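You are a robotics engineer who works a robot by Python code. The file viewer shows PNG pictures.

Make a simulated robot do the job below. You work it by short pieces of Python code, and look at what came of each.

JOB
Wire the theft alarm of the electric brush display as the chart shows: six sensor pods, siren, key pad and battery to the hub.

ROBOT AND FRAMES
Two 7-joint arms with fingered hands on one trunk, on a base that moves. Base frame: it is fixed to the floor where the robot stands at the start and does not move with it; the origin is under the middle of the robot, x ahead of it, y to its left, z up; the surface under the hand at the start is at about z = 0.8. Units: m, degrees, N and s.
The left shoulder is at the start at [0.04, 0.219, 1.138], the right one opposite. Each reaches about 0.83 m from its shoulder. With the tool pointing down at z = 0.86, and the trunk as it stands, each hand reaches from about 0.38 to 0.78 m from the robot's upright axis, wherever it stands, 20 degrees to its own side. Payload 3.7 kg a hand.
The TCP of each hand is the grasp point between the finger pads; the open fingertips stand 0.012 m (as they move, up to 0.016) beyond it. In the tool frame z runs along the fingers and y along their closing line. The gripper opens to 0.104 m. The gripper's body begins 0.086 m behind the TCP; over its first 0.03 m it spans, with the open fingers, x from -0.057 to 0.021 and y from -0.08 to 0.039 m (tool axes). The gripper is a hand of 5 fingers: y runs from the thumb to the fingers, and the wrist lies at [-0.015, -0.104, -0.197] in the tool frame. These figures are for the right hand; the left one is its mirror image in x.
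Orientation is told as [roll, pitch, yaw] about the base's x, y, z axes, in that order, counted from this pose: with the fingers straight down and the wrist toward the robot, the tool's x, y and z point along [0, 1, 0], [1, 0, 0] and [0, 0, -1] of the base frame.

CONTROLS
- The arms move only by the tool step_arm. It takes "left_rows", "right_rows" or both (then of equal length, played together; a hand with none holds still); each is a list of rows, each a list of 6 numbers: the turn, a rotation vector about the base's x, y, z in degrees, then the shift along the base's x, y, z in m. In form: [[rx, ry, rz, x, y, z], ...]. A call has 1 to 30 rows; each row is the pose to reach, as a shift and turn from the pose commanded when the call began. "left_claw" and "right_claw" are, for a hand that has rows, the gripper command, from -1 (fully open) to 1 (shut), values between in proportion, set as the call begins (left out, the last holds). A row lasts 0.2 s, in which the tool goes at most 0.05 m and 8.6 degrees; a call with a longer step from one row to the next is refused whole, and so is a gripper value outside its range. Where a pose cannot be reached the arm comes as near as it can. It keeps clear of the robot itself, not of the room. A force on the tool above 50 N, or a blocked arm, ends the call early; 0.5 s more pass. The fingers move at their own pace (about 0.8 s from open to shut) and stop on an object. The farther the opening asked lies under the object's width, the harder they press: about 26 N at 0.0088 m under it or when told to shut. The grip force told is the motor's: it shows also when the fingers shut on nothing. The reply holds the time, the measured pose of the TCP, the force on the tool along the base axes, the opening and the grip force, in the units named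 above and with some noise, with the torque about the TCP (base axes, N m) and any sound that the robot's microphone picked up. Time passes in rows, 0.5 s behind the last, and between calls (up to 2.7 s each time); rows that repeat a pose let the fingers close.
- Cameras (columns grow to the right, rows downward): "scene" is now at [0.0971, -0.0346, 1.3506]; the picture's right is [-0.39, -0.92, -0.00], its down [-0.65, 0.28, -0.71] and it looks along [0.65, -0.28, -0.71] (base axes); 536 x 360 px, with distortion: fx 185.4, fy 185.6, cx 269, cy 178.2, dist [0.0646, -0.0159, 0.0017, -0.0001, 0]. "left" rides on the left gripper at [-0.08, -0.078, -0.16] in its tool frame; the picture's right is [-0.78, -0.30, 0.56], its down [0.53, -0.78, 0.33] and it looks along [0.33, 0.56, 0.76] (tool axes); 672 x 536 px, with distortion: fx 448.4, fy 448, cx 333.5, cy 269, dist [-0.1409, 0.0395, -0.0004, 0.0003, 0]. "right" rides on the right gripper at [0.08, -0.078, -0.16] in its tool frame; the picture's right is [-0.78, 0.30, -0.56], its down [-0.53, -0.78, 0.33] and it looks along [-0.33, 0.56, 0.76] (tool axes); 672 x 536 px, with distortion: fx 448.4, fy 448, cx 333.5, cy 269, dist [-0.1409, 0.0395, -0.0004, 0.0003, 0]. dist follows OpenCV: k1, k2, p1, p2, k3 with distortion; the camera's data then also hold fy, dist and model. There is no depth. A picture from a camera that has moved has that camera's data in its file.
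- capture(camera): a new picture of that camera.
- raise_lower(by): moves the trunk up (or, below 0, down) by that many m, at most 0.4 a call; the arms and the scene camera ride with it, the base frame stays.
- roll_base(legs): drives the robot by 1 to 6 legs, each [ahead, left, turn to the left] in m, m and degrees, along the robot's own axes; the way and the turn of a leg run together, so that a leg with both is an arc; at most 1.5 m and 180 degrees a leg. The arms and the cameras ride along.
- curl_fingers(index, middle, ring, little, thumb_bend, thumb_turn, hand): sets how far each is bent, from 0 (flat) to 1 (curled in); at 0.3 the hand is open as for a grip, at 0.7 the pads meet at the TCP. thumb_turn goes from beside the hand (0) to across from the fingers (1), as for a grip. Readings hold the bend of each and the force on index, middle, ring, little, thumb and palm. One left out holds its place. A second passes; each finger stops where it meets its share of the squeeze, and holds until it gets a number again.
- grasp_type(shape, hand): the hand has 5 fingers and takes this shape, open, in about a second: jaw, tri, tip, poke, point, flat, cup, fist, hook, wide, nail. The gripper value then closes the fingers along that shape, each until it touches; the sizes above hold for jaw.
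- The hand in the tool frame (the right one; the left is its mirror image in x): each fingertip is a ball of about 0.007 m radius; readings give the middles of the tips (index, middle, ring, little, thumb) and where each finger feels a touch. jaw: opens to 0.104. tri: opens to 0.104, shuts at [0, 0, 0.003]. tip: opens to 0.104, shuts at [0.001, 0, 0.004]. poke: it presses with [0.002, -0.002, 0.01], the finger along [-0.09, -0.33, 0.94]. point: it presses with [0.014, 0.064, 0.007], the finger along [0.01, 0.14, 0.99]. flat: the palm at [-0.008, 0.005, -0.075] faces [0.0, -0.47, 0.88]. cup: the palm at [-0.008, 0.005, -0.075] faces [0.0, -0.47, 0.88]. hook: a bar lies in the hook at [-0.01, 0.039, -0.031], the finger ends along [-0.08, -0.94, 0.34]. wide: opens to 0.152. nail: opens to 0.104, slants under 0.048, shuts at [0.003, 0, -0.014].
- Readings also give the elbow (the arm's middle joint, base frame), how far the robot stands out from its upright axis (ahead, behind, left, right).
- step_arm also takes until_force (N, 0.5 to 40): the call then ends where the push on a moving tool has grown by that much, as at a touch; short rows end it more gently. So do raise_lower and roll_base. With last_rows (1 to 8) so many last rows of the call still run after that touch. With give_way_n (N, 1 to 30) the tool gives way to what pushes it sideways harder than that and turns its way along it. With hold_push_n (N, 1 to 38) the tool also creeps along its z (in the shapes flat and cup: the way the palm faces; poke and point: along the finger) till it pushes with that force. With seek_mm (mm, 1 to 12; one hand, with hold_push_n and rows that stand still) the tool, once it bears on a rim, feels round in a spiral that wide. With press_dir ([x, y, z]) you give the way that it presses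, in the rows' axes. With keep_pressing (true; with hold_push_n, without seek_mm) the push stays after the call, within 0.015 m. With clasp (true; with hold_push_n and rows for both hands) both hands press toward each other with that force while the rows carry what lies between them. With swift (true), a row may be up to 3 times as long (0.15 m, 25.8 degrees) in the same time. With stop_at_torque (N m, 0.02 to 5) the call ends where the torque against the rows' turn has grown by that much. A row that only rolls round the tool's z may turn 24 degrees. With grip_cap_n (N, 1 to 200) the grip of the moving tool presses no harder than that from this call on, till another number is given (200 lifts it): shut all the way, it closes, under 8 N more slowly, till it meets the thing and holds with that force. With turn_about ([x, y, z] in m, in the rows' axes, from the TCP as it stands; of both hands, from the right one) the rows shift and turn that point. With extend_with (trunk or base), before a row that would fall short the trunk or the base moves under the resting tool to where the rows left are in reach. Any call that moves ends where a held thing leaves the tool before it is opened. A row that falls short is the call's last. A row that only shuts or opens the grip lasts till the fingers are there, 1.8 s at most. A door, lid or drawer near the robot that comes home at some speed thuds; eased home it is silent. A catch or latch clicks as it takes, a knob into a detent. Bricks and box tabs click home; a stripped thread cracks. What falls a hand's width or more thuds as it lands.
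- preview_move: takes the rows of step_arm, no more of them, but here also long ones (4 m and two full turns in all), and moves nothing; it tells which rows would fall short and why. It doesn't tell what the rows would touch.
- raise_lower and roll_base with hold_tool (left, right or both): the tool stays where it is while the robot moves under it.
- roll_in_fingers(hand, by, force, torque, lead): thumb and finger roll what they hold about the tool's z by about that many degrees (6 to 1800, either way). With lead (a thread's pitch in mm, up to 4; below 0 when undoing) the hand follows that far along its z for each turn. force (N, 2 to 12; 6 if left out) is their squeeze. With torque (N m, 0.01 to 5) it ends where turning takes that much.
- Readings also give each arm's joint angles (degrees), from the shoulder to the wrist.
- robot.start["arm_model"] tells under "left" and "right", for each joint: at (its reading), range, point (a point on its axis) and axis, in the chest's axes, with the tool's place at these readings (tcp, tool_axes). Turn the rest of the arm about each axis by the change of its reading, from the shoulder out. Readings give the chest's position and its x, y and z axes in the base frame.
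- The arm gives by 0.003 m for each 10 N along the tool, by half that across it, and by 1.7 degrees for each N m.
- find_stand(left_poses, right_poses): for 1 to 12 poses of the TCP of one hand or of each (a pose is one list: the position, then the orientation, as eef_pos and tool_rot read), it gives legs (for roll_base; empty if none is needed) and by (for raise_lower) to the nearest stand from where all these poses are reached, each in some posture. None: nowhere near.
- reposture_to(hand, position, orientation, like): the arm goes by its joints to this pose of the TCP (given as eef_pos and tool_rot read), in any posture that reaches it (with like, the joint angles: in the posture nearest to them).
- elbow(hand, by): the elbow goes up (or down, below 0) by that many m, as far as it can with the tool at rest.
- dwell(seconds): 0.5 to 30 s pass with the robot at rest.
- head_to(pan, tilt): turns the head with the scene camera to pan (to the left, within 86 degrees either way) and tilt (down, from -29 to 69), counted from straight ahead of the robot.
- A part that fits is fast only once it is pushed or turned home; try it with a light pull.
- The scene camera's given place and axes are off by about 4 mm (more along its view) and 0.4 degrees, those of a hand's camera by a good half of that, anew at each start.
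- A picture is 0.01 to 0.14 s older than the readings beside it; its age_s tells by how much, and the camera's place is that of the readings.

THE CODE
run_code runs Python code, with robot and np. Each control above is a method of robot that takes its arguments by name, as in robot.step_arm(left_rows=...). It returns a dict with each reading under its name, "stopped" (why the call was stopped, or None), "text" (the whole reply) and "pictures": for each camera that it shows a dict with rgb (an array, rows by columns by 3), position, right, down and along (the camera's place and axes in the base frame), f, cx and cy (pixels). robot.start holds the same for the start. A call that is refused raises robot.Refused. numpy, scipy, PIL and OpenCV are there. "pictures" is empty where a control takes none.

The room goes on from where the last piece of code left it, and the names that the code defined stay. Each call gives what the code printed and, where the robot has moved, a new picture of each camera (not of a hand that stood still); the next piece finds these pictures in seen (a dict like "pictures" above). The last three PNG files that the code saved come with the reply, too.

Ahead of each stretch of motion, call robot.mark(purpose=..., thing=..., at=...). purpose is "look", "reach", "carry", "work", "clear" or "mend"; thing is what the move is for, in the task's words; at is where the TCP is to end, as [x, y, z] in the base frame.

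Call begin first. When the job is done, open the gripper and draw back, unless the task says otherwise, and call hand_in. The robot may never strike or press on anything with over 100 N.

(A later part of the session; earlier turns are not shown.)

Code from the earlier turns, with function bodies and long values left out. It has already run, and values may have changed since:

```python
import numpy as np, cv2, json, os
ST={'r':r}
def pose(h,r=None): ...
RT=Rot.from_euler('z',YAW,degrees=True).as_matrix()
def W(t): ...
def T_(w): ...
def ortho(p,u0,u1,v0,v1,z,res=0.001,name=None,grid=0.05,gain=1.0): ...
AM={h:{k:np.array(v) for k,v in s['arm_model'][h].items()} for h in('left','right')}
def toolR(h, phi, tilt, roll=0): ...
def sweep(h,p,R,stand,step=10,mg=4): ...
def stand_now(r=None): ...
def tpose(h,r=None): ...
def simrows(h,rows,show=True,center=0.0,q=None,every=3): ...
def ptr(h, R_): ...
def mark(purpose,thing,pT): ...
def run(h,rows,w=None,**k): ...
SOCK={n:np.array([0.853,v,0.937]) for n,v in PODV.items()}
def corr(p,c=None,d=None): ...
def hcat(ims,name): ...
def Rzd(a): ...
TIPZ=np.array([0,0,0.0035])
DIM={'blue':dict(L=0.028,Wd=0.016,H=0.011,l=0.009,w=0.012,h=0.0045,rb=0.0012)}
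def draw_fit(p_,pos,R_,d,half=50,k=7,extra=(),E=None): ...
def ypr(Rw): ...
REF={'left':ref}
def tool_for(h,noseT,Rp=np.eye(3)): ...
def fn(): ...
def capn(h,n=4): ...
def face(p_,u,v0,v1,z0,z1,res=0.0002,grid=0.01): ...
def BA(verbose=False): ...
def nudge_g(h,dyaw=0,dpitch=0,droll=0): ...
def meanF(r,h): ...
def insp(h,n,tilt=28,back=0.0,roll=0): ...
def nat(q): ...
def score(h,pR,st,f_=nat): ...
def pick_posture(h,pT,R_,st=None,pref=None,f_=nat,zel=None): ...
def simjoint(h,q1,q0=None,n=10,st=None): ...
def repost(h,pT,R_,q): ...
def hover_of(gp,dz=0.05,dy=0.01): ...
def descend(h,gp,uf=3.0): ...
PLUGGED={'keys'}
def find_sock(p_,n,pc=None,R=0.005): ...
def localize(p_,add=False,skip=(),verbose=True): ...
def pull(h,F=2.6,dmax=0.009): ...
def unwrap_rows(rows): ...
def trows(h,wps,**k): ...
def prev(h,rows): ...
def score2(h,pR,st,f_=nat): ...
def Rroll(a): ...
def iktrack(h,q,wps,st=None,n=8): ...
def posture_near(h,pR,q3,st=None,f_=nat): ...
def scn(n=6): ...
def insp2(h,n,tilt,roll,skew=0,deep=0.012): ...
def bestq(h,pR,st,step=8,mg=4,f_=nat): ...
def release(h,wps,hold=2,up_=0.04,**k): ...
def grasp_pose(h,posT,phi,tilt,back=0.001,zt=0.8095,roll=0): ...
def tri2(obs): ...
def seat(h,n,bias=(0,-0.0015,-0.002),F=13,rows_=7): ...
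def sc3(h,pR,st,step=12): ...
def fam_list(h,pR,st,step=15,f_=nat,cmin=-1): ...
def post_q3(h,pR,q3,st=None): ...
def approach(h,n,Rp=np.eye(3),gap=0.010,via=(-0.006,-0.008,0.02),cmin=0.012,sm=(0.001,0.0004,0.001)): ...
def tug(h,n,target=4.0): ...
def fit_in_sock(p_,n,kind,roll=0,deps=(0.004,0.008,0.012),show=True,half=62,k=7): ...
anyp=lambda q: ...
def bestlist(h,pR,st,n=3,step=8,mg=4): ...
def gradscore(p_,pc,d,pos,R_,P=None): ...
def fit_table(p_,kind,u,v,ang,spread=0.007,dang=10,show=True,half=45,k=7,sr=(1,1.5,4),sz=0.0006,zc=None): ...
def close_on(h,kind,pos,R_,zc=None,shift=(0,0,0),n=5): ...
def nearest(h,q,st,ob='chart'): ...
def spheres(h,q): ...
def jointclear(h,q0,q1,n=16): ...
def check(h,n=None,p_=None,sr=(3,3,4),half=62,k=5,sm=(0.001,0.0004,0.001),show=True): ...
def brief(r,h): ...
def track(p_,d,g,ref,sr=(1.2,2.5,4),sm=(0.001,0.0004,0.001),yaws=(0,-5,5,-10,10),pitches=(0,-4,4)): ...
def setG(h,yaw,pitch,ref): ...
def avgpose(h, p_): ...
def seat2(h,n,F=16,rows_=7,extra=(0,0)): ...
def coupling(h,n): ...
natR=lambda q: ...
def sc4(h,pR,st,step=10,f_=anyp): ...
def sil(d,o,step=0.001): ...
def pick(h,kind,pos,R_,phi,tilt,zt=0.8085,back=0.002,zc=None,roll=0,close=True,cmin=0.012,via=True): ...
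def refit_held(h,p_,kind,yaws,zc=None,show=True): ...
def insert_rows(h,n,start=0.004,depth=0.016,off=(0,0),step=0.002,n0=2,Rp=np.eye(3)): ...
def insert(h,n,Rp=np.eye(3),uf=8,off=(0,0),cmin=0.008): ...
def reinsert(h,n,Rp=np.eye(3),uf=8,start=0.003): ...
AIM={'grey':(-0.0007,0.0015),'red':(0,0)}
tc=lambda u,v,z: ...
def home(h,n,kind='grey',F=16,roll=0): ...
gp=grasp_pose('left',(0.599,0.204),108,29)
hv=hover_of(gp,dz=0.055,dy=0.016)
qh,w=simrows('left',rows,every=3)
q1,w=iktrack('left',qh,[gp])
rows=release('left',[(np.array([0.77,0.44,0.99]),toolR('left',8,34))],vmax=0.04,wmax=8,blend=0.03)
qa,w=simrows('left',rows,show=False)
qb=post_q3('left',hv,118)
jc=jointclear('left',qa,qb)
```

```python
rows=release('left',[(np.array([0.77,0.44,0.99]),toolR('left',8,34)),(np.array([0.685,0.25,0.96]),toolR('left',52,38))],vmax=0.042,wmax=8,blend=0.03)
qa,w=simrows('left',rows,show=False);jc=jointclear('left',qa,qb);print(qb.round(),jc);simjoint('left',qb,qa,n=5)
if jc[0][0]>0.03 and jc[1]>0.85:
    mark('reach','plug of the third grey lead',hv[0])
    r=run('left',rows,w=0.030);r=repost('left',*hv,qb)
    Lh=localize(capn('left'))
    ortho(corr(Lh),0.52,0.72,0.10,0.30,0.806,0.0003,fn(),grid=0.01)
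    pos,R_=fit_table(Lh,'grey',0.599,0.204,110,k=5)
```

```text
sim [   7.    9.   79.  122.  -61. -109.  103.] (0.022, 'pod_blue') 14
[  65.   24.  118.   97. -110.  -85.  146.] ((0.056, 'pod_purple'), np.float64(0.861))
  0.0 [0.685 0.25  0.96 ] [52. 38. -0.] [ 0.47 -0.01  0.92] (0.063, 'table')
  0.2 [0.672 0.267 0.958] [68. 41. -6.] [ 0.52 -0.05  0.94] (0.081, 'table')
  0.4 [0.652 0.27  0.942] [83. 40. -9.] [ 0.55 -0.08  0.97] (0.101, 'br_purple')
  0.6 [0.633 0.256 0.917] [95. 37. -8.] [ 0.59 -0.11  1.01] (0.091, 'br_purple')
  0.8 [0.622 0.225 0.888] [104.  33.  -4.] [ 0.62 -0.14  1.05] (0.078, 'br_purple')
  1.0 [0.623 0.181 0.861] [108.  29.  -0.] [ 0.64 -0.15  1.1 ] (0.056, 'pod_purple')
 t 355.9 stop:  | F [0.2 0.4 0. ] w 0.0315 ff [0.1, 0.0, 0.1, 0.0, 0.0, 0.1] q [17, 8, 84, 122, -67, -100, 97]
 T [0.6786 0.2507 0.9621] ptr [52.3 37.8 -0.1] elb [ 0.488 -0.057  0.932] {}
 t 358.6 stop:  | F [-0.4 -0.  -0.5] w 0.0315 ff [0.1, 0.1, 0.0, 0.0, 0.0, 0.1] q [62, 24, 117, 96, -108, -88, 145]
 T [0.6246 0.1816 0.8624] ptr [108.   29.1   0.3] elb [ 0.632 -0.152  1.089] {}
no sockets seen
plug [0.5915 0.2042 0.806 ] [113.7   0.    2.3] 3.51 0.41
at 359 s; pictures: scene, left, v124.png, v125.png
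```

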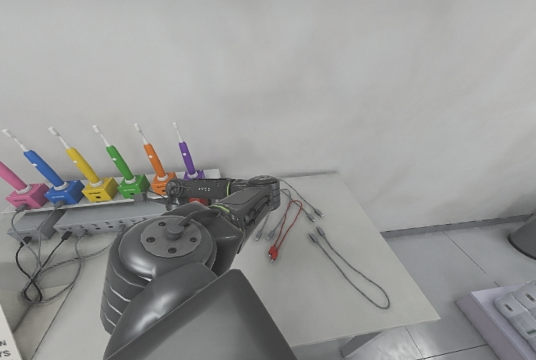

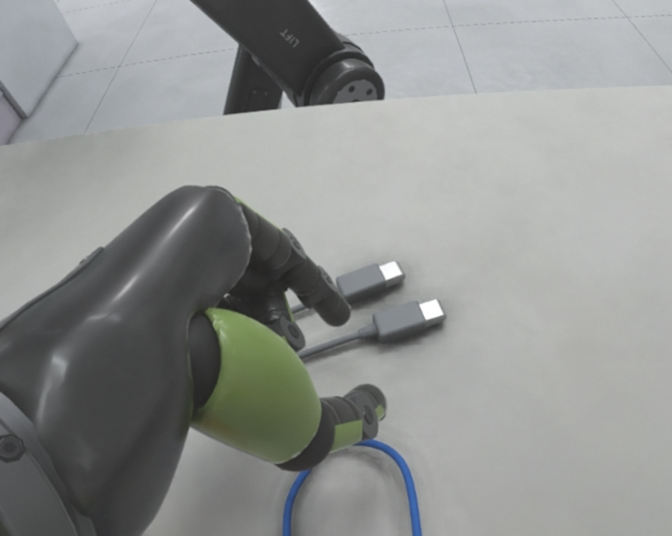

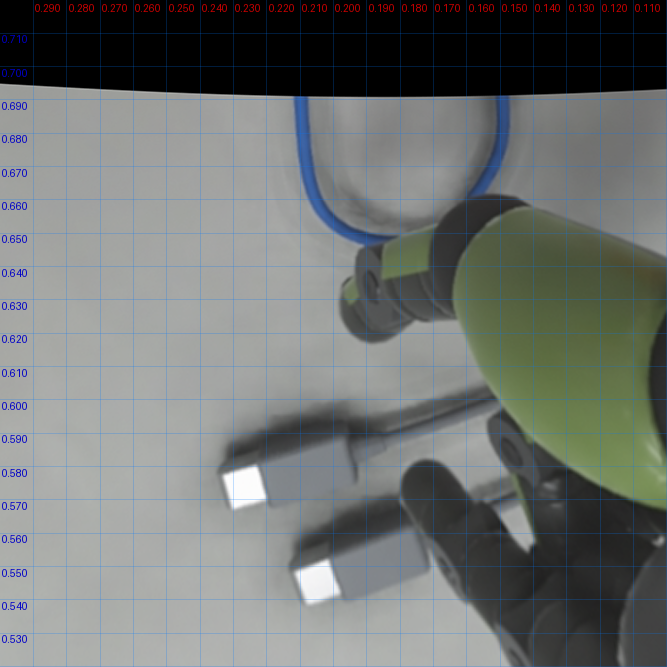

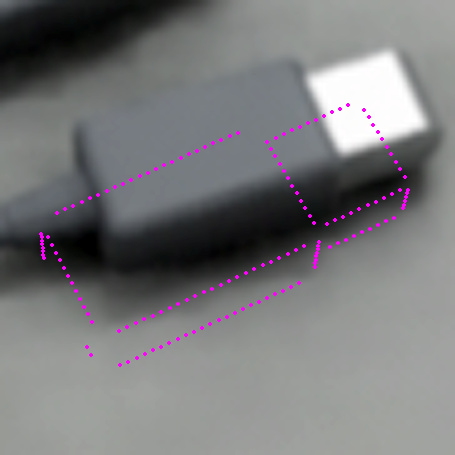

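```python
pb,Rb_=fit_table(Lh,'grey',0.557,0.186,106,show=False,spread=0.004,dang=5)
pos,R_=fit_table(Lh,'grey',0.585,0.2075,106,show=False,spread=0.004,dang=5)
hcat([draw_fit(Lh,pos,R_,DIM['grey'],45,5),draw_fit(Lh,pb,Rb_,DIM['grey'],45,5)],fn());print((pb-pos)@R_)
```

```text
plug [0.5544 0.1864 0.8055] [112.4  -3.5  -2.9] 5.45 0.69
plug [0.5808 0.2076 0.8053] [107.   -3.3  -2.7] 4.56 0.54
[-0.0125  0.0315  0.0009]
at 359 s; pictures: v126.png
```

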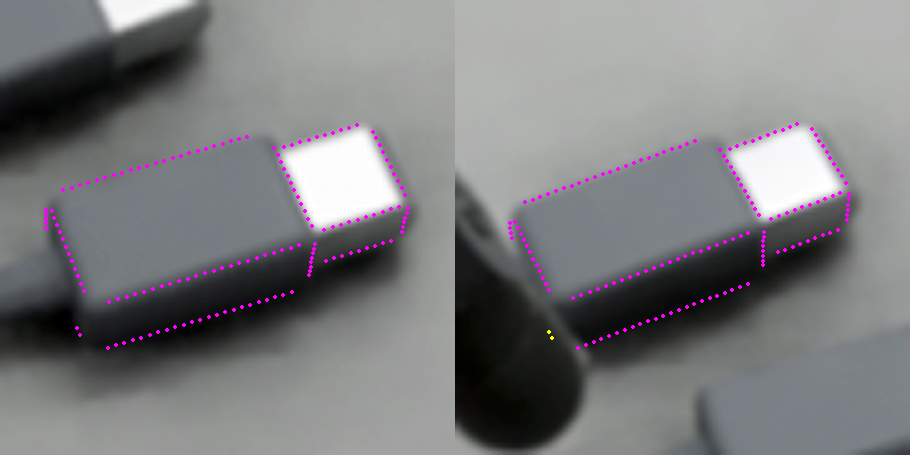

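```python
def pick(h,kind,pos,R_,phi,tilt,zt=0.8088,back=0.002,zc=None,roll=0,close=True,cmin=0.012,via=True,w=None,lat=0.0):
    pT=T_(pos);gp=grasp_pose(h,pT+lat*np.array([-np.sin(np.radians(phi)),np.cos(np.radians(phi)),0]),phi,tilt,back=back,zt=zt,roll=roll)
    rows=trows(h,([(gp[0]+[0,0,0.02],gp[1])] if via else [])+[gp],vmax=0.009,blend=0.006);q,ww=simrows(h,rows,show=False);print('sim',q.round(),ww)
    if ww[0]<cmin:print('NOT RUN');return pos,R_
    r=run(h,rows,w=w,until_force=2.5);y=ypr(R_);p_=capn(h)
    pos,R_=fit_table(p_,kind,pT[0],pT[1],y[0],spread=0.003,dang=2.5,show=False,zc=zc,sr=(0.7,0.7,4) if zc is None else (6,5,4))
    pp,RR=p_['tool'];tp=(pp+p_['tips'][[0,4]]@RR.T-pos)@R_;print('tips in plug',(tp*1000).round(1).tolist())
    m=tp.mean(0);zr=(T_(pose(h)[0]+pose(h)[1]@TIPZ)[2]-T_(pos)[2]+m[2])/2
    if abs(m[0])>0.007 or abs(m[1]-lat)>0.0045 or zr>0.0058 or not close:
        print('NOT CLOSING',zr);draw_fit(p_,pos,R_,DIM[kind],70,6).save(fn());return pos,R_
    sh=np.array([0,0,-max(0,zr-0.0042)])
    close_on(h,kind,pos,R_,zc=zc,shift=sh if np.linalg.norm(sh)>0.0008 else (0,0,0));return pos,R_
pos=W((0.5808,0.2085,0.806));R_=RT@Rzd(106)
pos,R_=pick('left','grey',pos,R_,106,29,back=-0.002,w=0.024,lat=-0.002)
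```

```text
sim [  55.   24.  126.   97. -102.  -80.  142.] (0.036, 'table')
 t 362.6 stop: stopped in row 11 (left hand): the force on the tool changed by as muc | F [-0.2  0.2 -0.3] w 0.0227 ff [0.0, 0.0, 0.0, 0.1, 0.1, 0.1] q [55, 24, 126, 97, -102, -80, 142]
 T [0.583  0.2074 0.8128] ptr [106.1  28.9  -0.3] elb [ 0.621 -0.133  1.058] {'table': 0.035}
plug [0.5811 0.2088 0.8051] [106.   -0.4  -2.6] 5.32 0.64
tips in plug [[3.2, 16.1, 4.8], [2.1, -22.0, 4.7]]
 t 364.6 stop:  | F [0.6 0.3 0.1] w 0.0111 ff [11.0, 0.0, 0.1, 0.0, 11.0, 0.1] q [55, 23, 126, 97, -102, -80, 142]
 T [0.5844 0.2082 0.8127] ptr [106.1  28.9  -0.3] elb [ 0.621 -0.133  1.058] {'table': 0.035}
held [0.5826 0.2088 0.8068] [104.4   0.6   0.5] 0.47 ref [ 2.8 -0.5  4.5] [-1.7 -0.4  0.7]
at 365 s; pictures: scene, left, v127.png
```

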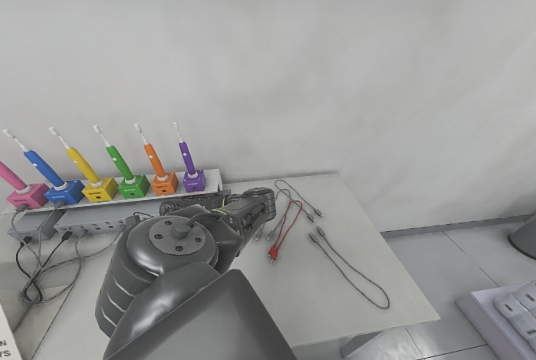

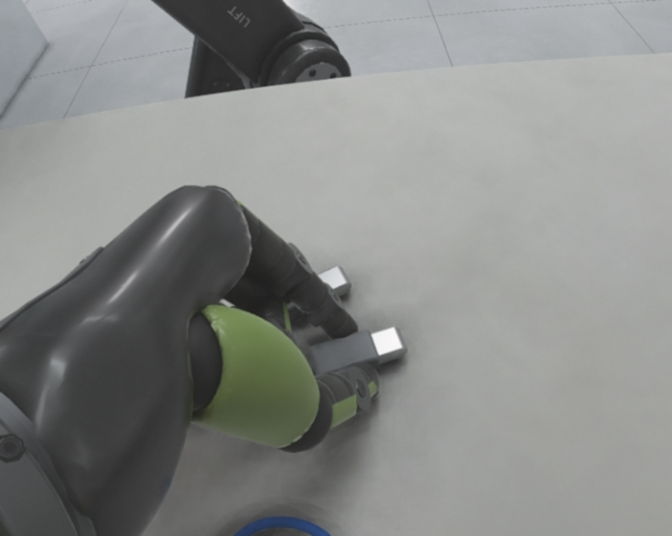

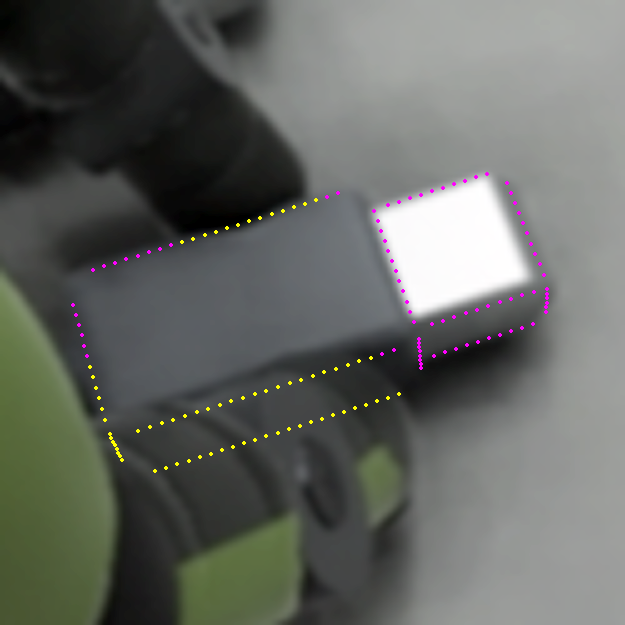

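```python
REF['left']=np.array([0.0028,0,0.0042]);p0,R0_=tpose('left')
pre=tool_for('left',SOCK['h3']-[0.010,0,0]);B_=(pre[0]+[-0.010,-0.004,0.016],pre[1])
rows=trows('left',[(p0+[0.003,0.005,0.04],R0_),(np.array([0.63,0.26,0.905]),toolR('left',75,30)),(np.array([0.71,0.36,0.905]),toolR('left',25,29)),(B_[0]+[-0.008,-0.008,0.025],B_[1]),B_],vmax=0.035,wmax=7.8,blend=0.025)
q,w=simrows('left',rows,every=4);print(q.round(),w,len(rows),prev('left',rows))
if w[0]>0.018:
    mark('carry','grey lead plug to HUB 3',pre[0]);r=run('left',rows)
    Lh=localize(capn('left'),add=True);check('left','h3',Lh)
```

```text
0 [0.585 0.209 0.821] [  56.   24.  125.   98. -102.  -80.  141.] 0.0 elb [ 0.62 -0.13  1.06] {'table': 0.044}
4 [0.622 0.248 0.892] [  59.   21.  114.  109. -102.  -70.  115.] 0.0 elb [ 0.62 -0.15  1.07] {}
8 [0.67  0.307 0.904] [ 56.  24. 116. 113. -81. -52.  77.] 0.0 elb [ 0.63 -0.13  1.07] {}
12 [0.719 0.369 0.898] [ 41.  32. 123. 107. -43. -55.  31.] 0.0 elb [ 0.63 -0.06  1.03] {}
16 [0.758 0.414 0.851] [ 23.  37. 133.  89. -22. -56.  14.] 0.0 elb [0.6  0.02 1.  ] {}
[ 23.  37. 133.  89. -22. -56.  14.] (0.044, 'table') 17 every row is in reach
 t 368.5 stop:  | F [ 0.6 -0.2  1.1] w 0.0103 ff [16.7, 0.0, 0.1, 0.0, 16.7, 0.0] q [22, 36, 133, 90, -21, -57, 14]
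 T [0.7542 0.4146 0.8512] ptr [ 1.7 28.2 -0.7] elb [0.6   0.017 0.994] {}
loc [ 0.4 -0.4 -0.1] [ 0.02  0.01 -0.09] {'yellow': 0.2, 'h2': 0.2, 'h3': 0.0, 'h5': 0.3}
fit 0.69 ypr [ 3.8  1.2 -1. ] nose-sock mm [-20.4  -4.3  18. ] in pinch [ 2.   0.9 -0.3] [ 3.  12.6  2.2] [  2.2 -12.3   3.7]
at 369 s; pictures: scene, left, v128.png
```

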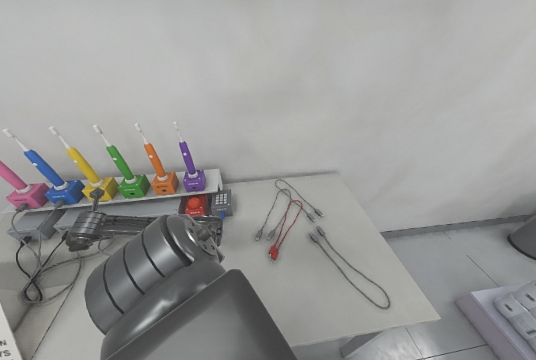

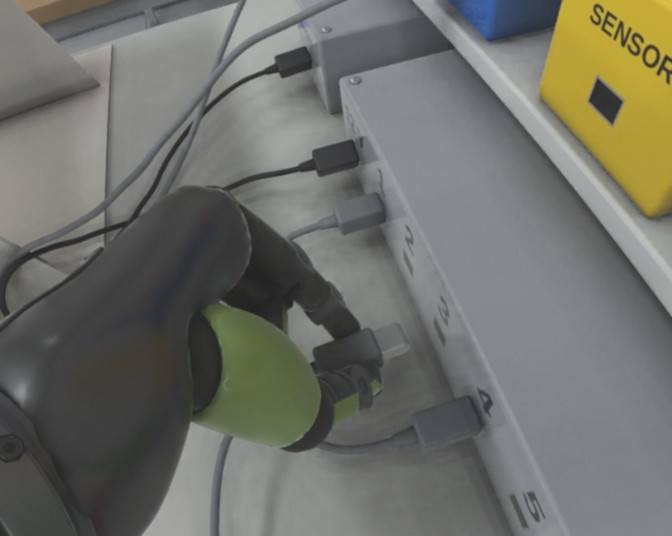

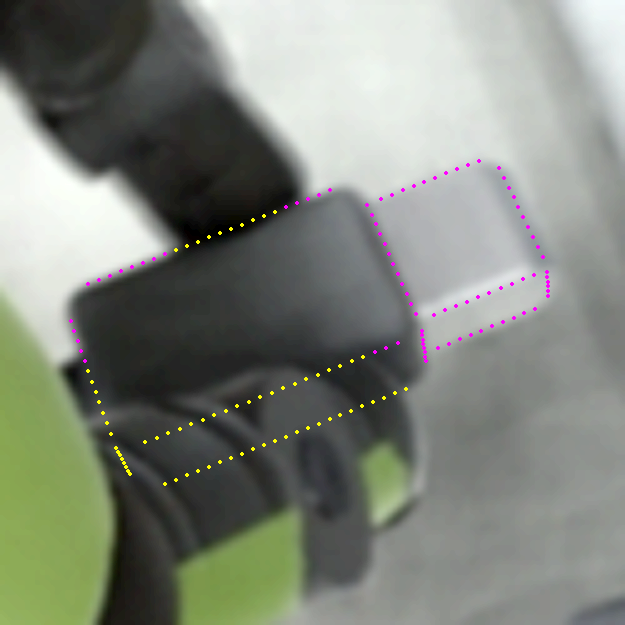

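```python
import inspect
Lh=insert('left','h3',off=AIM['grey'])
print(ST['r']['stopped'], T_(ST['r']['left_force']))
```

```text
sim [ 20.  38. 132.  81. -23. -52.  15.] (0.017, 'row') 15
 t 372.1 stop: stopped in row 14 (left hand): the force on the tool changed by as muc | F [-3.7  0.7 -0.3] w 0.0102 ff [24.6, 0.0, 0.0, 0.0, 25.0, 0.0] q [19, 38, 133, 81, -22, -53, 15]
 T [0.784  0.4215 0.8348] ptr [-2.2 27.1  0.3] elb [0.6   0.036 0.997] {'row': 0.023}
fit 0.66 ypr [-5.6  0.2  0.6] nose-sock mm [ 7.1 -0.6  0.9] in pinch [-3.5  1.2  0.4] [ 3.7 12.1  2.7] [  4.  -12.2   3.9]
stopped in row 14 (left hand): the force on the tool changed by as much as was asked; the commanded pose now lies on the row's line, as far along as the tool got [-3.7319  0.723  -0.3   ]
at 372 s; pictures: scene, left, v129.png
```

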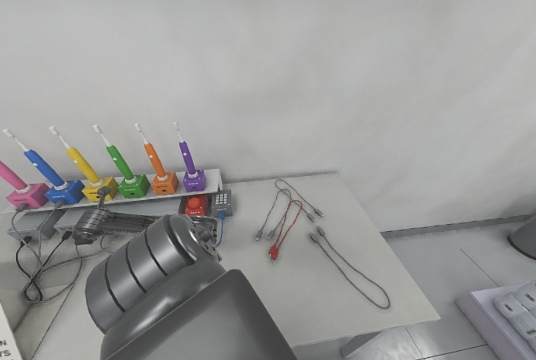

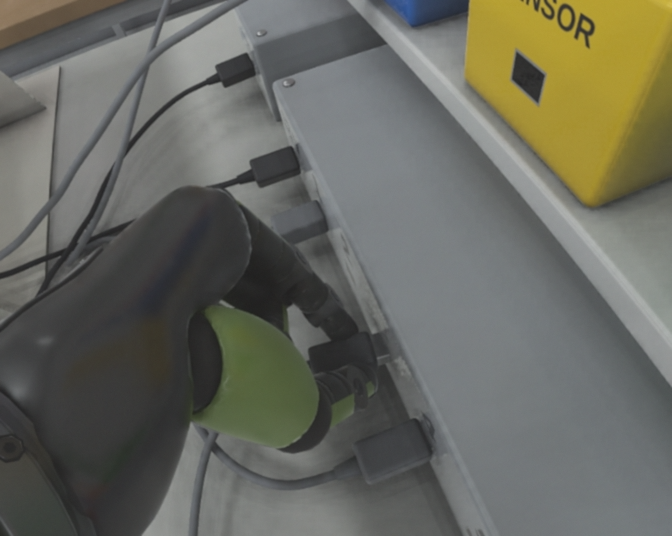

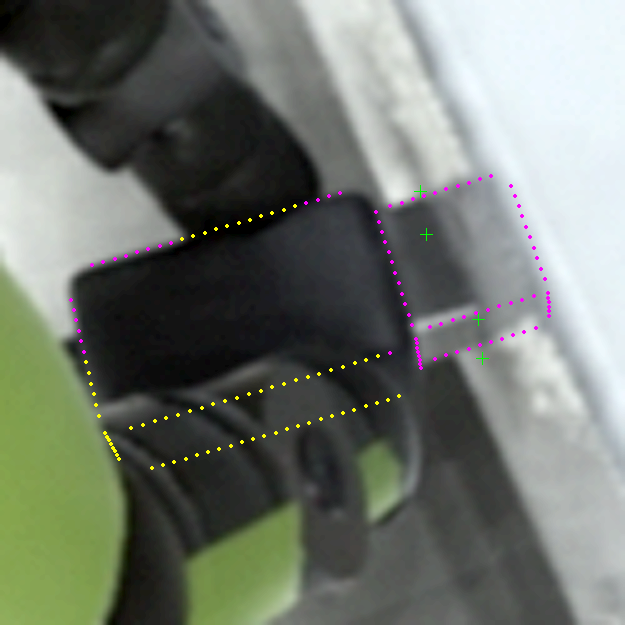

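```python
def home(h,n,kind='grey',F=16,roll=0):
    r=seat2(h,n,F=F,rows_=8)
    if 'snap' in r['text']:
        tug(h,n,target=4.5)
    p_=localize(capn(h),skip=(n,));fit_in_sock(p_,n,kind,roll,k=5);return p_
Lh=home('left','h3')
```

```text
bias [ 0.     -0.0052 -0.0017]
 t 374.0 stop:  | F [-14.9   2.9   1.8] w 0.0102 ff [25.9, 0.0, 0.1, 0.1, 23.4, 0.1] q [20, 38, 132, 80, -24, -51, 16]
   > heard: snap
 T [0.7909 0.4193 0.8358] ptr [-1.8 26.9  0.5] elb [0.602 0.034 0.997] {'row': 0.018}
meanF [-11.4073   3.0756   1.28  ] M [0.0058 0.0535 0.09  ]
 t 375.9 stop:  | F [ 4.8  0.3 -0.5] w 0.0106 ff [16.1, 0.0, 0.0, 0.0, 15.6, 0.0] q [19, 37, 132, 81, -22, -53, 15]
 T [0.7853 0.4198 0.8343] ptr [-2.2 27.2  0.2] elb [0.598 0.038 0.992] {'row': 0.021}
tug [-0.0121  0.0045  0.0029] F [ 3.1547  0.6005 -0.71  ] [ 4.7958  0.3008 -0.5   ] du -0.0055
loc [-0.3  0.2 -0. ] [0.   0.   0.01] {'yellow': 0.0}
insock 0.77 ypr [ 0.9 -2.4  0.1] nose-sock [11.8  0.  -0.7] gap mm 0.2
at 376 s; pictures: scene, v130.png
```

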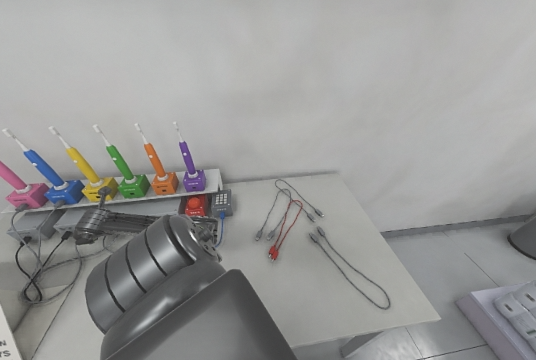

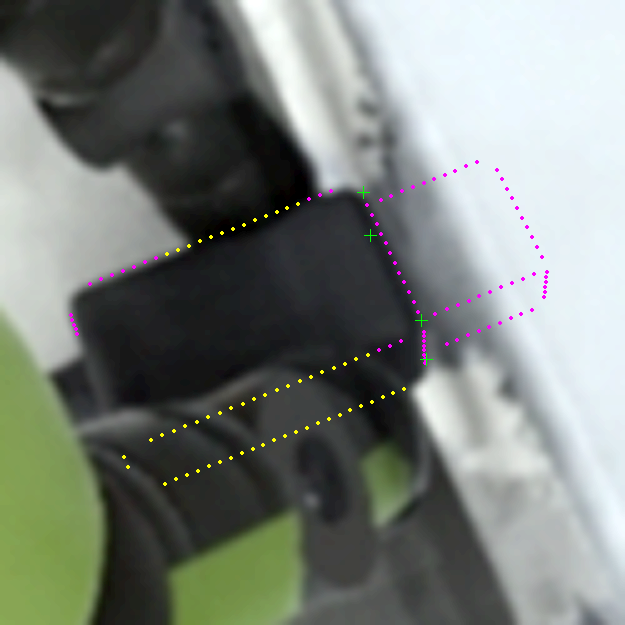

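```python
PLUGGED.add('h3')
```

```text
at 376 s; pictures: none, as the robot has not moved
```

```python
h='left'
gp=grasp_pose(h,(0.554,0.187),110,31);hv=hover_of(gp,dz=0.07,dy=0.02)
print(hv[0].round(3))
p0,R0=tpose(h);print(p0.round(3),ptr(h,R0))
mid=(np.array([0.68,0.33,0.90]),toolR(h,40,29))
rows=release(h,[mid,hv],vmax=0.035,wmax=7.5,blend=0.04)
q,w=simrows(h,rows,show=True);print(prev(h,rows))
print(post_q3(h,hv,118).round())
```

```text
[0.586 0.157 0.873]
[0.785 0.42  0.834] [-2.2 27.2  0.2]
sim [  69.   19.  120.  106. -111.  -81.  147.] (0.022, 'row') 20
0 [0.785 0.42  0.834] [ 19.  37. 132.  81. -21. -53.  15.] 0.0 elb [0.6  0.04 1.  ] {'row': 0.022}
3 [0.772 0.416 0.865] [ 22.  37. 130.  89. -23. -58.  15.] 0.0 elb [0.61 0.03 1.  ] {'row': 0.043}
6 [0.721 0.37  0.888] [ 40.  31. 124. 106. -44. -53.  33.] 0.0 elb [ 0.63 -0.06  1.02] {}
9 [0.675 0.322 0.897] [ 57.  27. 120. 113. -71. -46.  61.] 0.0 elb [ 0.64 -0.12  1.07] {}
12 [0.645 0.267 0.889] [ 64.  22. 118. 112. -98. -52. 100.] 0.0 elb [ 0.63 -0.16  1.09] {}
15 [0.615 0.213 0.881] [  66.   19.  118.  108. -109.  -68.  127.] 0.0 elb [ 0.62 -0.18  1.1 ] {}
18 [0.588 0.163 0.873] [  69.   19.  120.  107. -111.  -80.  145.] 0.0 elb [ 0.63 -0.18  1.11] {}
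19 [0.586 0.158 0.872] [  69.   19.  120.  106. -111.  -81.  147.] 0.0 elb [ 0.63 -0.18  1.11] {}
every row is in reach
[  66.   18.  118.  106. -109.  -85.  146.]
at 376 s; pictures: scene
```

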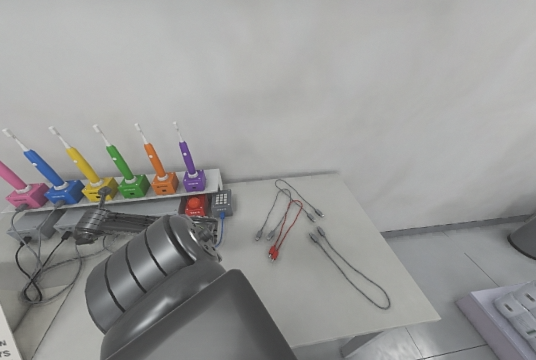

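```python
mark('reach','other plug of the grey lead in HUB 3',hv[0])
run(h,rows,w=0.025)
Lh=localize(capn(h))
ortho(corr(Lh),0.45,0.75,0.05,0.35,0.806,0.0004,fn(),grid=0.02)
```

```text
t 382.0 stop:  | F [ 0.4 -0.4 -0.8] w 0.0254 ff [0.1, 0.0, 0.0, 0.0, 0.0, 0.0] q [67, 19, 119, 106, -110, -83, 146]
 T [0.5836 0.1577 0.8722] ptr [110.   31.1   0. ] elb [ 0.626 -0.185  1.104] {}
no sockets seen
at 382 s; pictures: scene, left, v131.png
```

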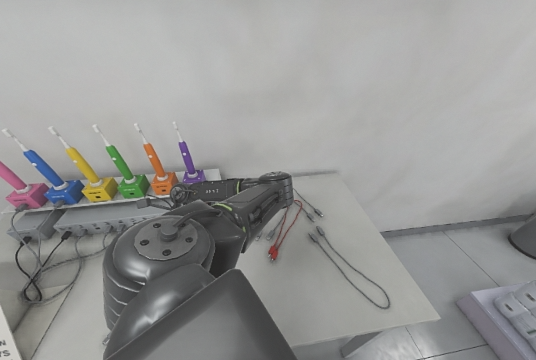

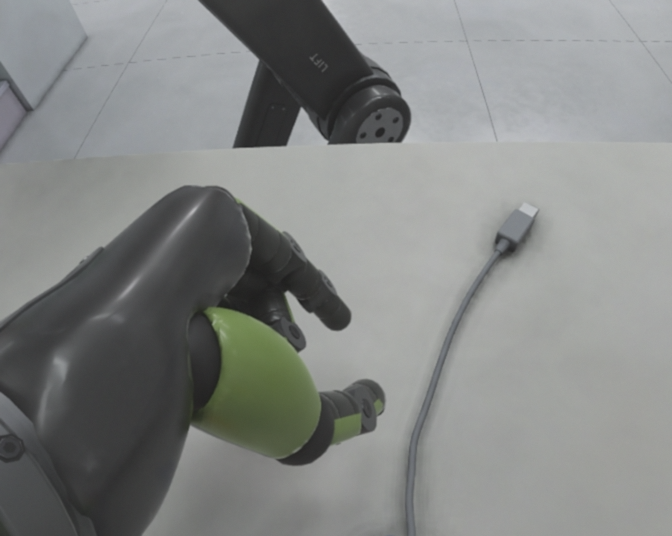

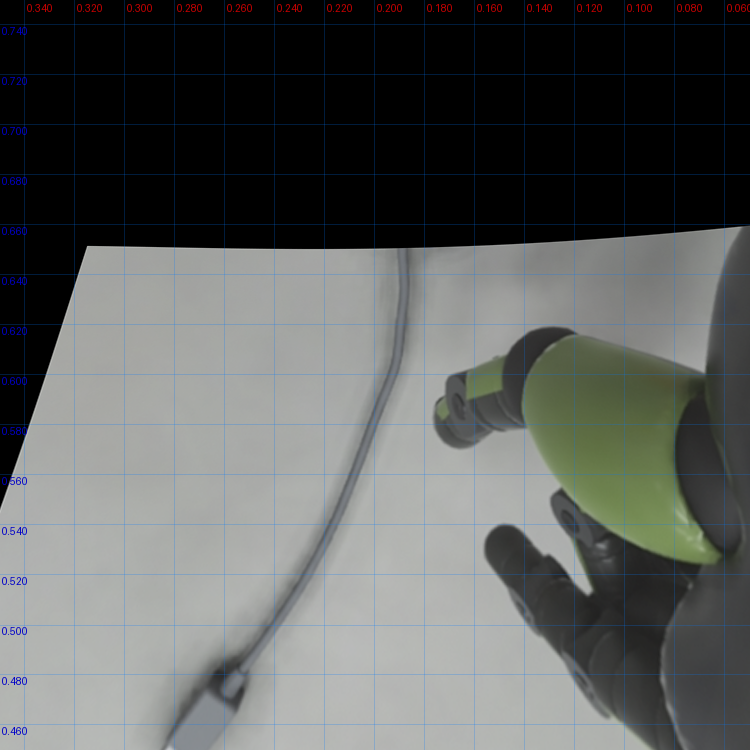

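```python
ortho(corr(Lh),0.40,0.52,0.21,0.33,0.806,0.0002,fn(),grid=0.01)
pos,R_=fit_table(Lh,'grey',0.461,0.272,143,0.006,8,k=7)
print(T_(pos),ypr(R_))
```

```text
plug [0.4638 0.2675 0.8059] [142.5  -1.9  -3.2] 5.73 0.72
[0.4638 0.2675 0.8059] [142.5347  -1.8586  -3.2415]
at 382 s; pictures: v132.png, v133.png
```

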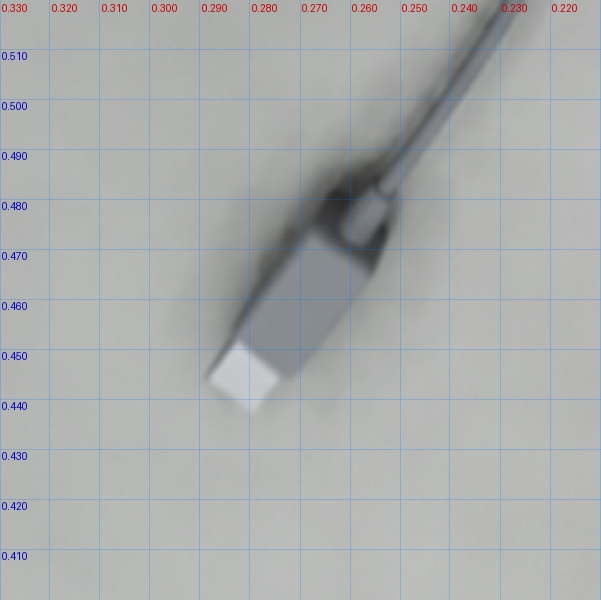

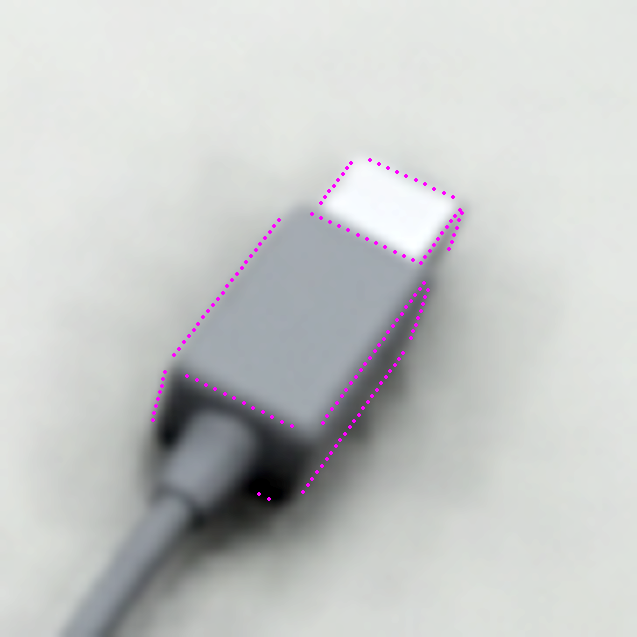

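```python
print([j['range'] for j in robot.start['arm_model']['left']['joints']] if 'joints' in robot.start['arm_model']['left'] else robot.start['arm_model']['left'].keys())
for tl in (26,29,32):
  gp=grasp_pose(h,T_(pos),142.5,tl);hv=hover_of(gp,dz=0.055,dy=0.016)
  rows=trows(h,[hv,gp],vmax=0.03,blend=0.02);q,w=simrows(h,rows,show=False);print(tl,q.round(),w,prev(h,rows))
  print([q.round().tolist() for q in sweep(h,*gp,stand_now(),15,mg=2)])
```

```text
dict_keys(['at', 'range', 'point', 'axis', 'slides', 'tcp', 'tool_axes'])
26 [ 33.  39. 145.  95. -91. -98. 144.] (0.035, 'table') every row is in reach
[[86.0, 142.0, -144.0, 95.0, 113.0, -73.0, -121.0], [86.0, 142.0, -144.0, 95.0, -67.0, 73.0, 59.0], [5.0, 96.0, -123.0, 95.0, 17.0, 47.0, 1.0], [91.0, 82.0, 141.0, 95.0, -145.0, -52.0, 167.0], [91.0, 82.0, 141.0, 95.0, 35.0, 52.0, -13.0], [29.0, 35.0, 142.0, 95.0, -86.0, -103.0, 144.0], [29.0, 35.0, 142.0, 95.0, 94.0, 103.0, -36.0]]
29 [ 34.  39. 145.  94. -94. -95. 147.] (0.034, 'table') every row is in reach
[[88.0, 141.0, -145.0, 94.0, 112.0, -75.0, -118.0], [88.0, 141.0, -145.0, 94.0, -68.0, 75.0, 62.0], [-2.0, 95.0, -115.0, 94.0, 14.0, 48.0, 6.0], [88.0, 81.0, 145.0, 94.0, 32.0, 52.0, -8.0], [30.0, 35.0, 141.0, 94.0, -88.0, -102.0, 147.0], [30.0, 35.0, 141.0, 94.0, 92.0, 102.0, -33.0]]
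32 [ 36.  40. 145.  93. -96. -93. 151.] (0.033, 'table') every row is in reach
[[-10.0, 95.0, -105.0, 93.0, 11.0, 48.0, 11.0], [31.0, 34.0, 141.0, 93.0, -90.0, -100.0, 150.0], [31.0, 34.0, 141.0, 93.0, 90.0, 100.0, -30.0], [22.0, 26.0, 134.0, 93.0, -80.0, -112.0, 151.0], [22.0, 26.0, 134.0, 93.0, 100.0, 112.0, -29.0]]
at 382 s; pictures: scene
```

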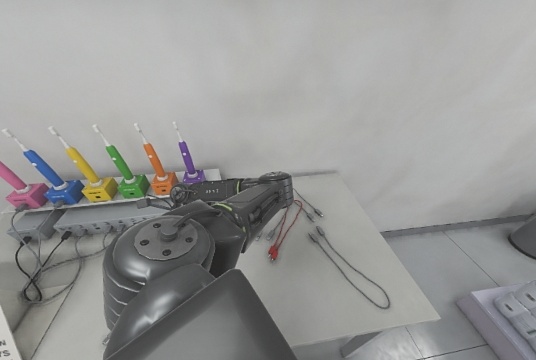

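```python
from PIL import Image
s=robot.capture(camera='scene')
im=Image.fromarray(s['pictures']['scene']['rgb']).crop((0,170,180,330)).resize((1080,960),Image.LANCZOS);im.save(fn())
print(AM['left']['range'].tolist())
```

```text
[[-66.0, 170.0], [-23.0, 147.0], [-147.0, 147.0], [2.0, 144.0], [-164.0, 164.0], [-115.0, 115.0], [-172.0, 172.0]]
at 382 s; pictures: v134.png
```

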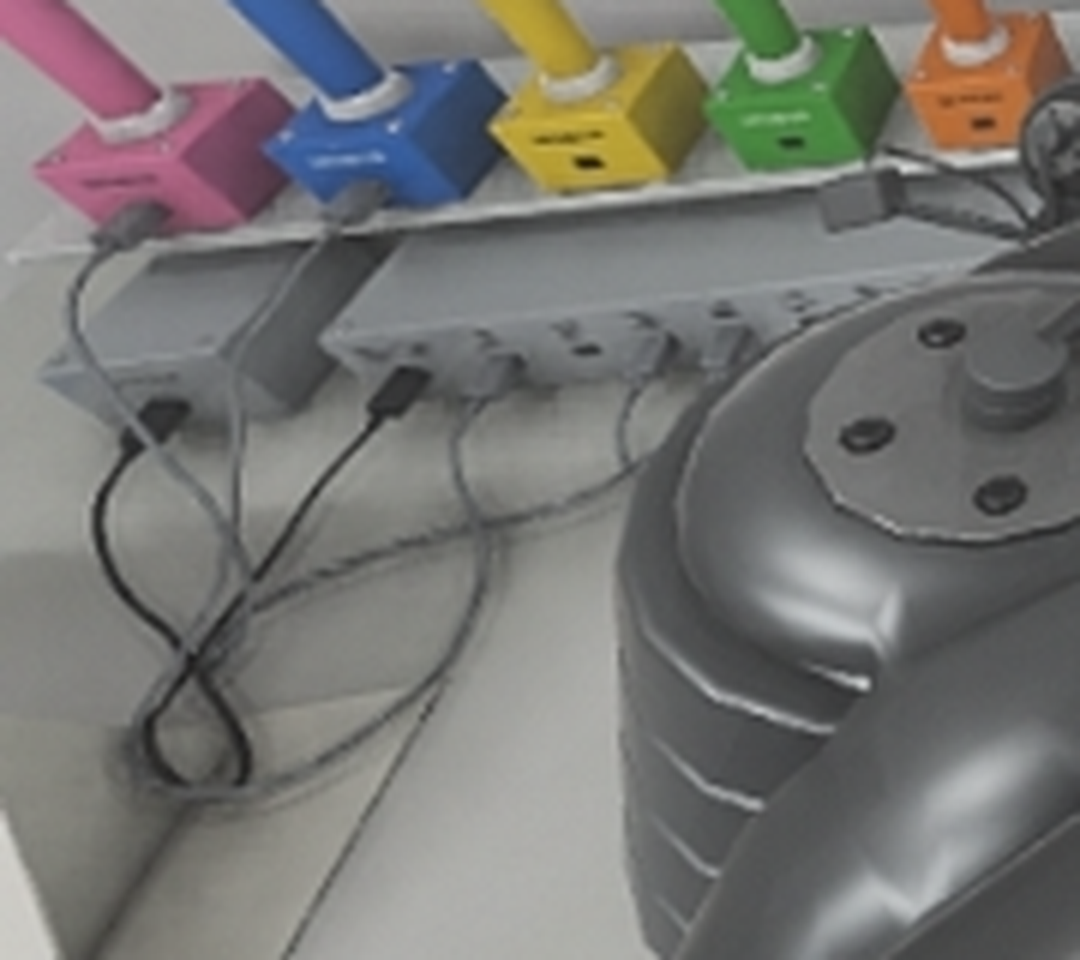

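```python
gp=grasp_pose(h,T_(pos),142.5,31.5);hv=hover_of(gp,dz=0.045,dy=0.012)
rows=trows(h,[hv],vmax=0.03,wmax=7);q,w=simrows(h,rows,show=False);print(q.round(),w,prev(h,rows))
mark('reach','other plug of the grey lead in HUB 3',gp[0])
run(h,rows,w=0.030)
Lh=localize(capn(h))
pos,R_=fit_table(Lh,'grey',0.4638,0.2675,142.5,0.006,5,k=6)
```

```text
[  48.   47.  140.   96. -107.  -89.  151.] (0.072, 'table') every row is in reach
 t 384.4 stop:  | F [ 0.1  0.  -0.7] w 0.0289 ff [0.1, 0.0, 0.1, 0.0, 0.0, 0.1] q [47, 47, 140, 95, -107, -90, 151]
 T [0.492  0.2601 0.8485] ptr [142.5  31.1   0.1] elb [ 0.665 -0.01   1.079] {}
no sockets seen
plug [0.4642 0.2682 0.8063] [143.6  -2.7  -2.3] 5.67 0.68
at 384 s; pictures: scene, left, v135.png
```

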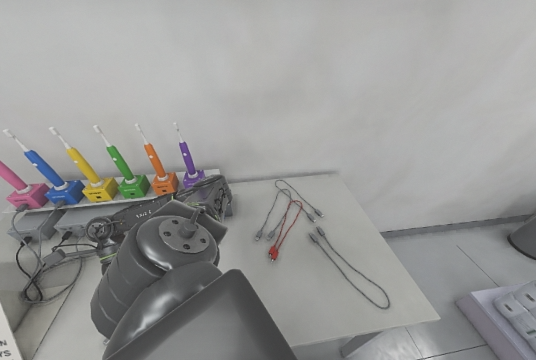

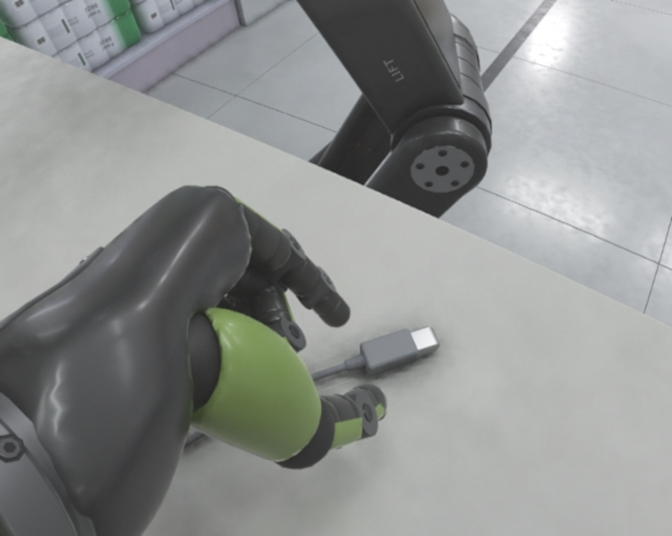

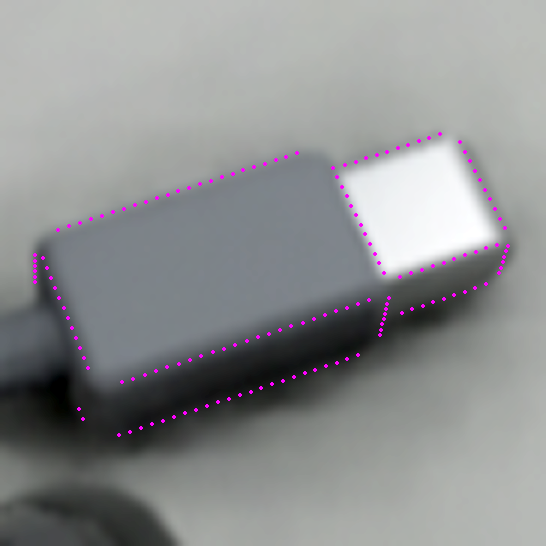

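```python
pos,R_=pick(h,'grey',pos,R_,143.3,31.5,back=0.001)
print(REF[h])
```

```text
sim [ 36.  40. 145.  93. -95. -94. 151.] (0.033, 'table')
 t 387.0 stop:  | F [ 0.5 -0.5 -0.3] w 0.0289 ff [0.0, 0.1, 0.1, 0.0, 0.0, 0.0] q [36, 41, 145, 93, -96, -93, 151]
 T [0.4677 0.2657 0.8135] ptr [143.   31.5  -0.2] elb [ 0.637 -0.009  1.032] {'table': 0.034}
plug [0.4627 0.2681 0.806 ] [141.5  -1.3  -1.3] 5.01 0.51
tips in plug [[-1.5, 21.2, 3.9], [-1.3, -23.4, 3.6]]
 t 389.3 stop:  | F [ 0.  -0.1 -1.2] w 0.0087 ff [24.9, 0.0, 0.1, 0.1, 25.0, 0.1] q [36, 41, 145, 93, -97, -93, 151]
 T [0.4678 0.2658 0.8138] ptr [143.   31.4  -0.2] elb [ 0.634 -0.009  1.032] {'table': 0.035}
held [0.4634 0.2706 0.8067] [137.3  -0.2  -1.1] 0.57 ref [-2.9 -0.7  3.7] [-5.8 -3.7 -1.3]
[-0.0029 -0.0007  0.0037]
at 389 s; pictures: scene, left, v136.png
```

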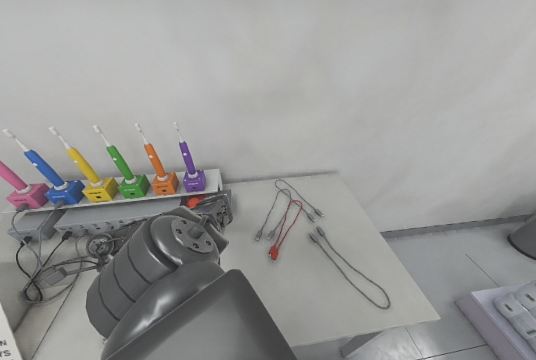

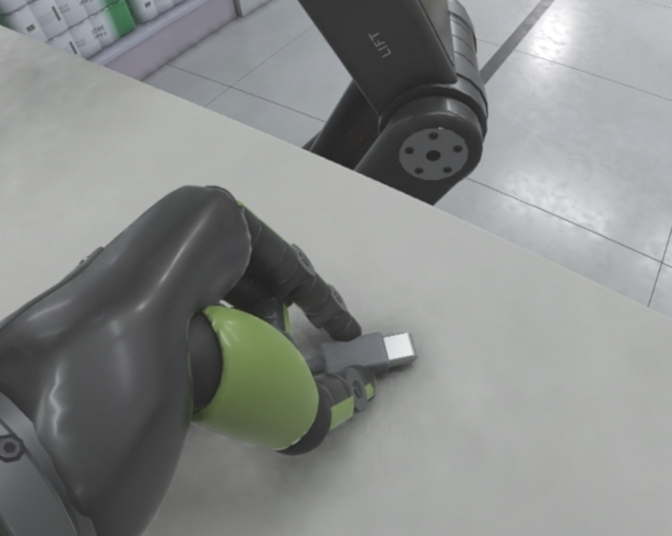

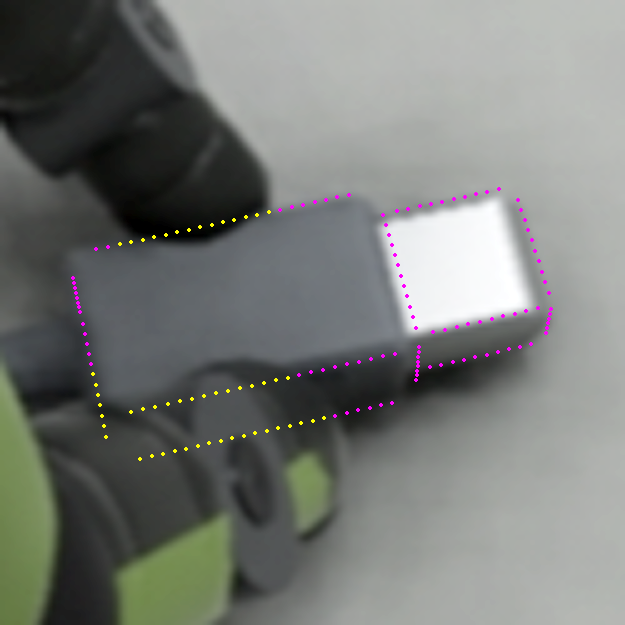

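```python
REF[h]=np.array([-0.0024,0,0.0037])
pre=tool_for(h,SOCK['purple']-[0.010,0,0]);print(pre[0].round(3),ptr(h,pre[1]))
p0,R0=tpose(h)
end=(pre[0]+[-0.02,0,0.008],pre[1])
wps=[(p0+[0.005,-0.005,0.05],R0),(np.array([0.56,0.20,0.93]),toolR(h,95,31)),(np.array([0.68,0.13,0.95]),toolR(h,45,31)),end]
rows=trows(h,wps,vmax=0.03,wmax=7.5,blend=0.04);print(len(rows))
q,w=simrows(h,rows,show=True);print(w,prev(h,rows))
fam_list(h,tool_for(h,SOCK['purple']+[0.012,0,0]),stand_now(),10)
```

```text
[0.817 0.104 0.942] [ 5.774  31.7751  0.9446]
22
0 [0.469 0.265 0.821] [ 37.  41. 144.  95. -97. -93. 150.] 0.0 elb [ 0.64 -0.01  1.03] {'table': 0.043}
3 [0.497 0.245 0.881] [  48.   34.  128.  107. -102.  -94.  138.] 0.0 elb [ 0.64 -0.07  1.05] {}
6 [0.537 0.217 0.912] [  55.   21.  115.  116. -103.  -88.  126.] 0.0 elb [ 0.61 -0.15  1.06] {}
9 [0.582 0.188 0.934] [  59.    8.  105.  123. -103.  -81.  116.] 0.0 elb [ 0.57 -0.2   1.07] {}
12 [0.635 0.157 0.943] [  61.   -2.   99.  125. -100.  -74.  106.] 0.0 elb [ 0.53 -0.24  1.07] {}
15 [0.69  0.128 0.95 ] [ 61.  -8.  95. 126. -94. -65.  92.] 0.0 elb [ 0.5  -0.26  1.07] {}
18 [0.755 0.113 0.951] [ 59.  -8.  94. 125. -79. -57.  71.] 0.0 elb [ 0.5  -0.25  1.07] {}
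21 [0.799 0.103 0.951] [ 56.  -5.  92. 122. -65. -55.  54.] 0.0 elb [ 0.51 -0.24  1.05] {}
(0.043, 'table') every row is in reach
     [   8   14   57  113  -42 -100   90] [ 0.49 -0.    0.93] -
     [ 15  10  62 113 -48 -94  84] [ 0.49 -0.05  0.93] -
     [   1   19   53  113  -35 -105   97] [0.5  0.04 0.93] -
     [ 22   7  67 113 -53 -87  78] [ 0.5  -0.09  0.94] -
     [  -6   24   50  113  -28 -110  105] [0.5  0.08 0.95] -
     [ 30   4  72 113 -57 -80  73] [ 0.5  -0.13  0.96] -
     [ 128  122 -136  113   25 -111  160] [0.57 0.23 1.12] -
     [ 116  116 -131  113   33 -107  168] [0.59 0.23 1.16] -
     [  26  108  -69  113   56  -83 -168] [0.64 0.17 1.31] -
     [   5  112  -56  113   60  -75 -163] [0.65 0.14 1.33] -
     [ -10  117  -48  113   63  -68 -159] [0.66 0.11 1.36] -
     [ -22  123  -44  113   67  -60 -155] [0.66 0.07 1.37] -
at 389 s; pictures: scene
```

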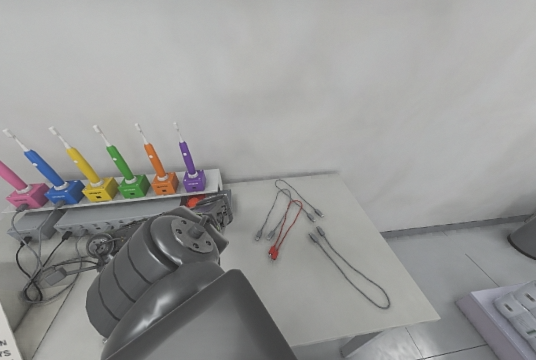

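```python
mark('carry','grey lead from HUB 3 to the purple pod',end[0])
run(h,rows,until_force=None) if False else run(h,rows)
Lh=localize(capn(h),add=True);check(h,'purple',Lh)
```

```text
t 394.9 stop:  | F [ 0.1 -0.2 -0.5] w 0.008 ff [23.5, 0.1, 0.0, 0.0, 23.5, 0.0] q [81, 1, 110, 122, -64, -30, 36]
 T [0.8002 0.1021 0.9481] ptr [ 5.9 32.2  0.9] elb [ 0.559 -0.269  1.172] {}
loc [ 0.5 -0.6  0.1] [-0.01 -0.02 -0.03] {'orange': 0.2, 'purple': 0.1}
fit 0.73 ypr [15.   2.7 -0.5] nose-sock mm [-26.4   5.9   9.9] in pinch [ 9.1 -1.7 -0.7] [-1.2 12.1  2.1] [ -2.3 -11.    3.4]
at 395 s; pictures: scene, left, v137.png
```

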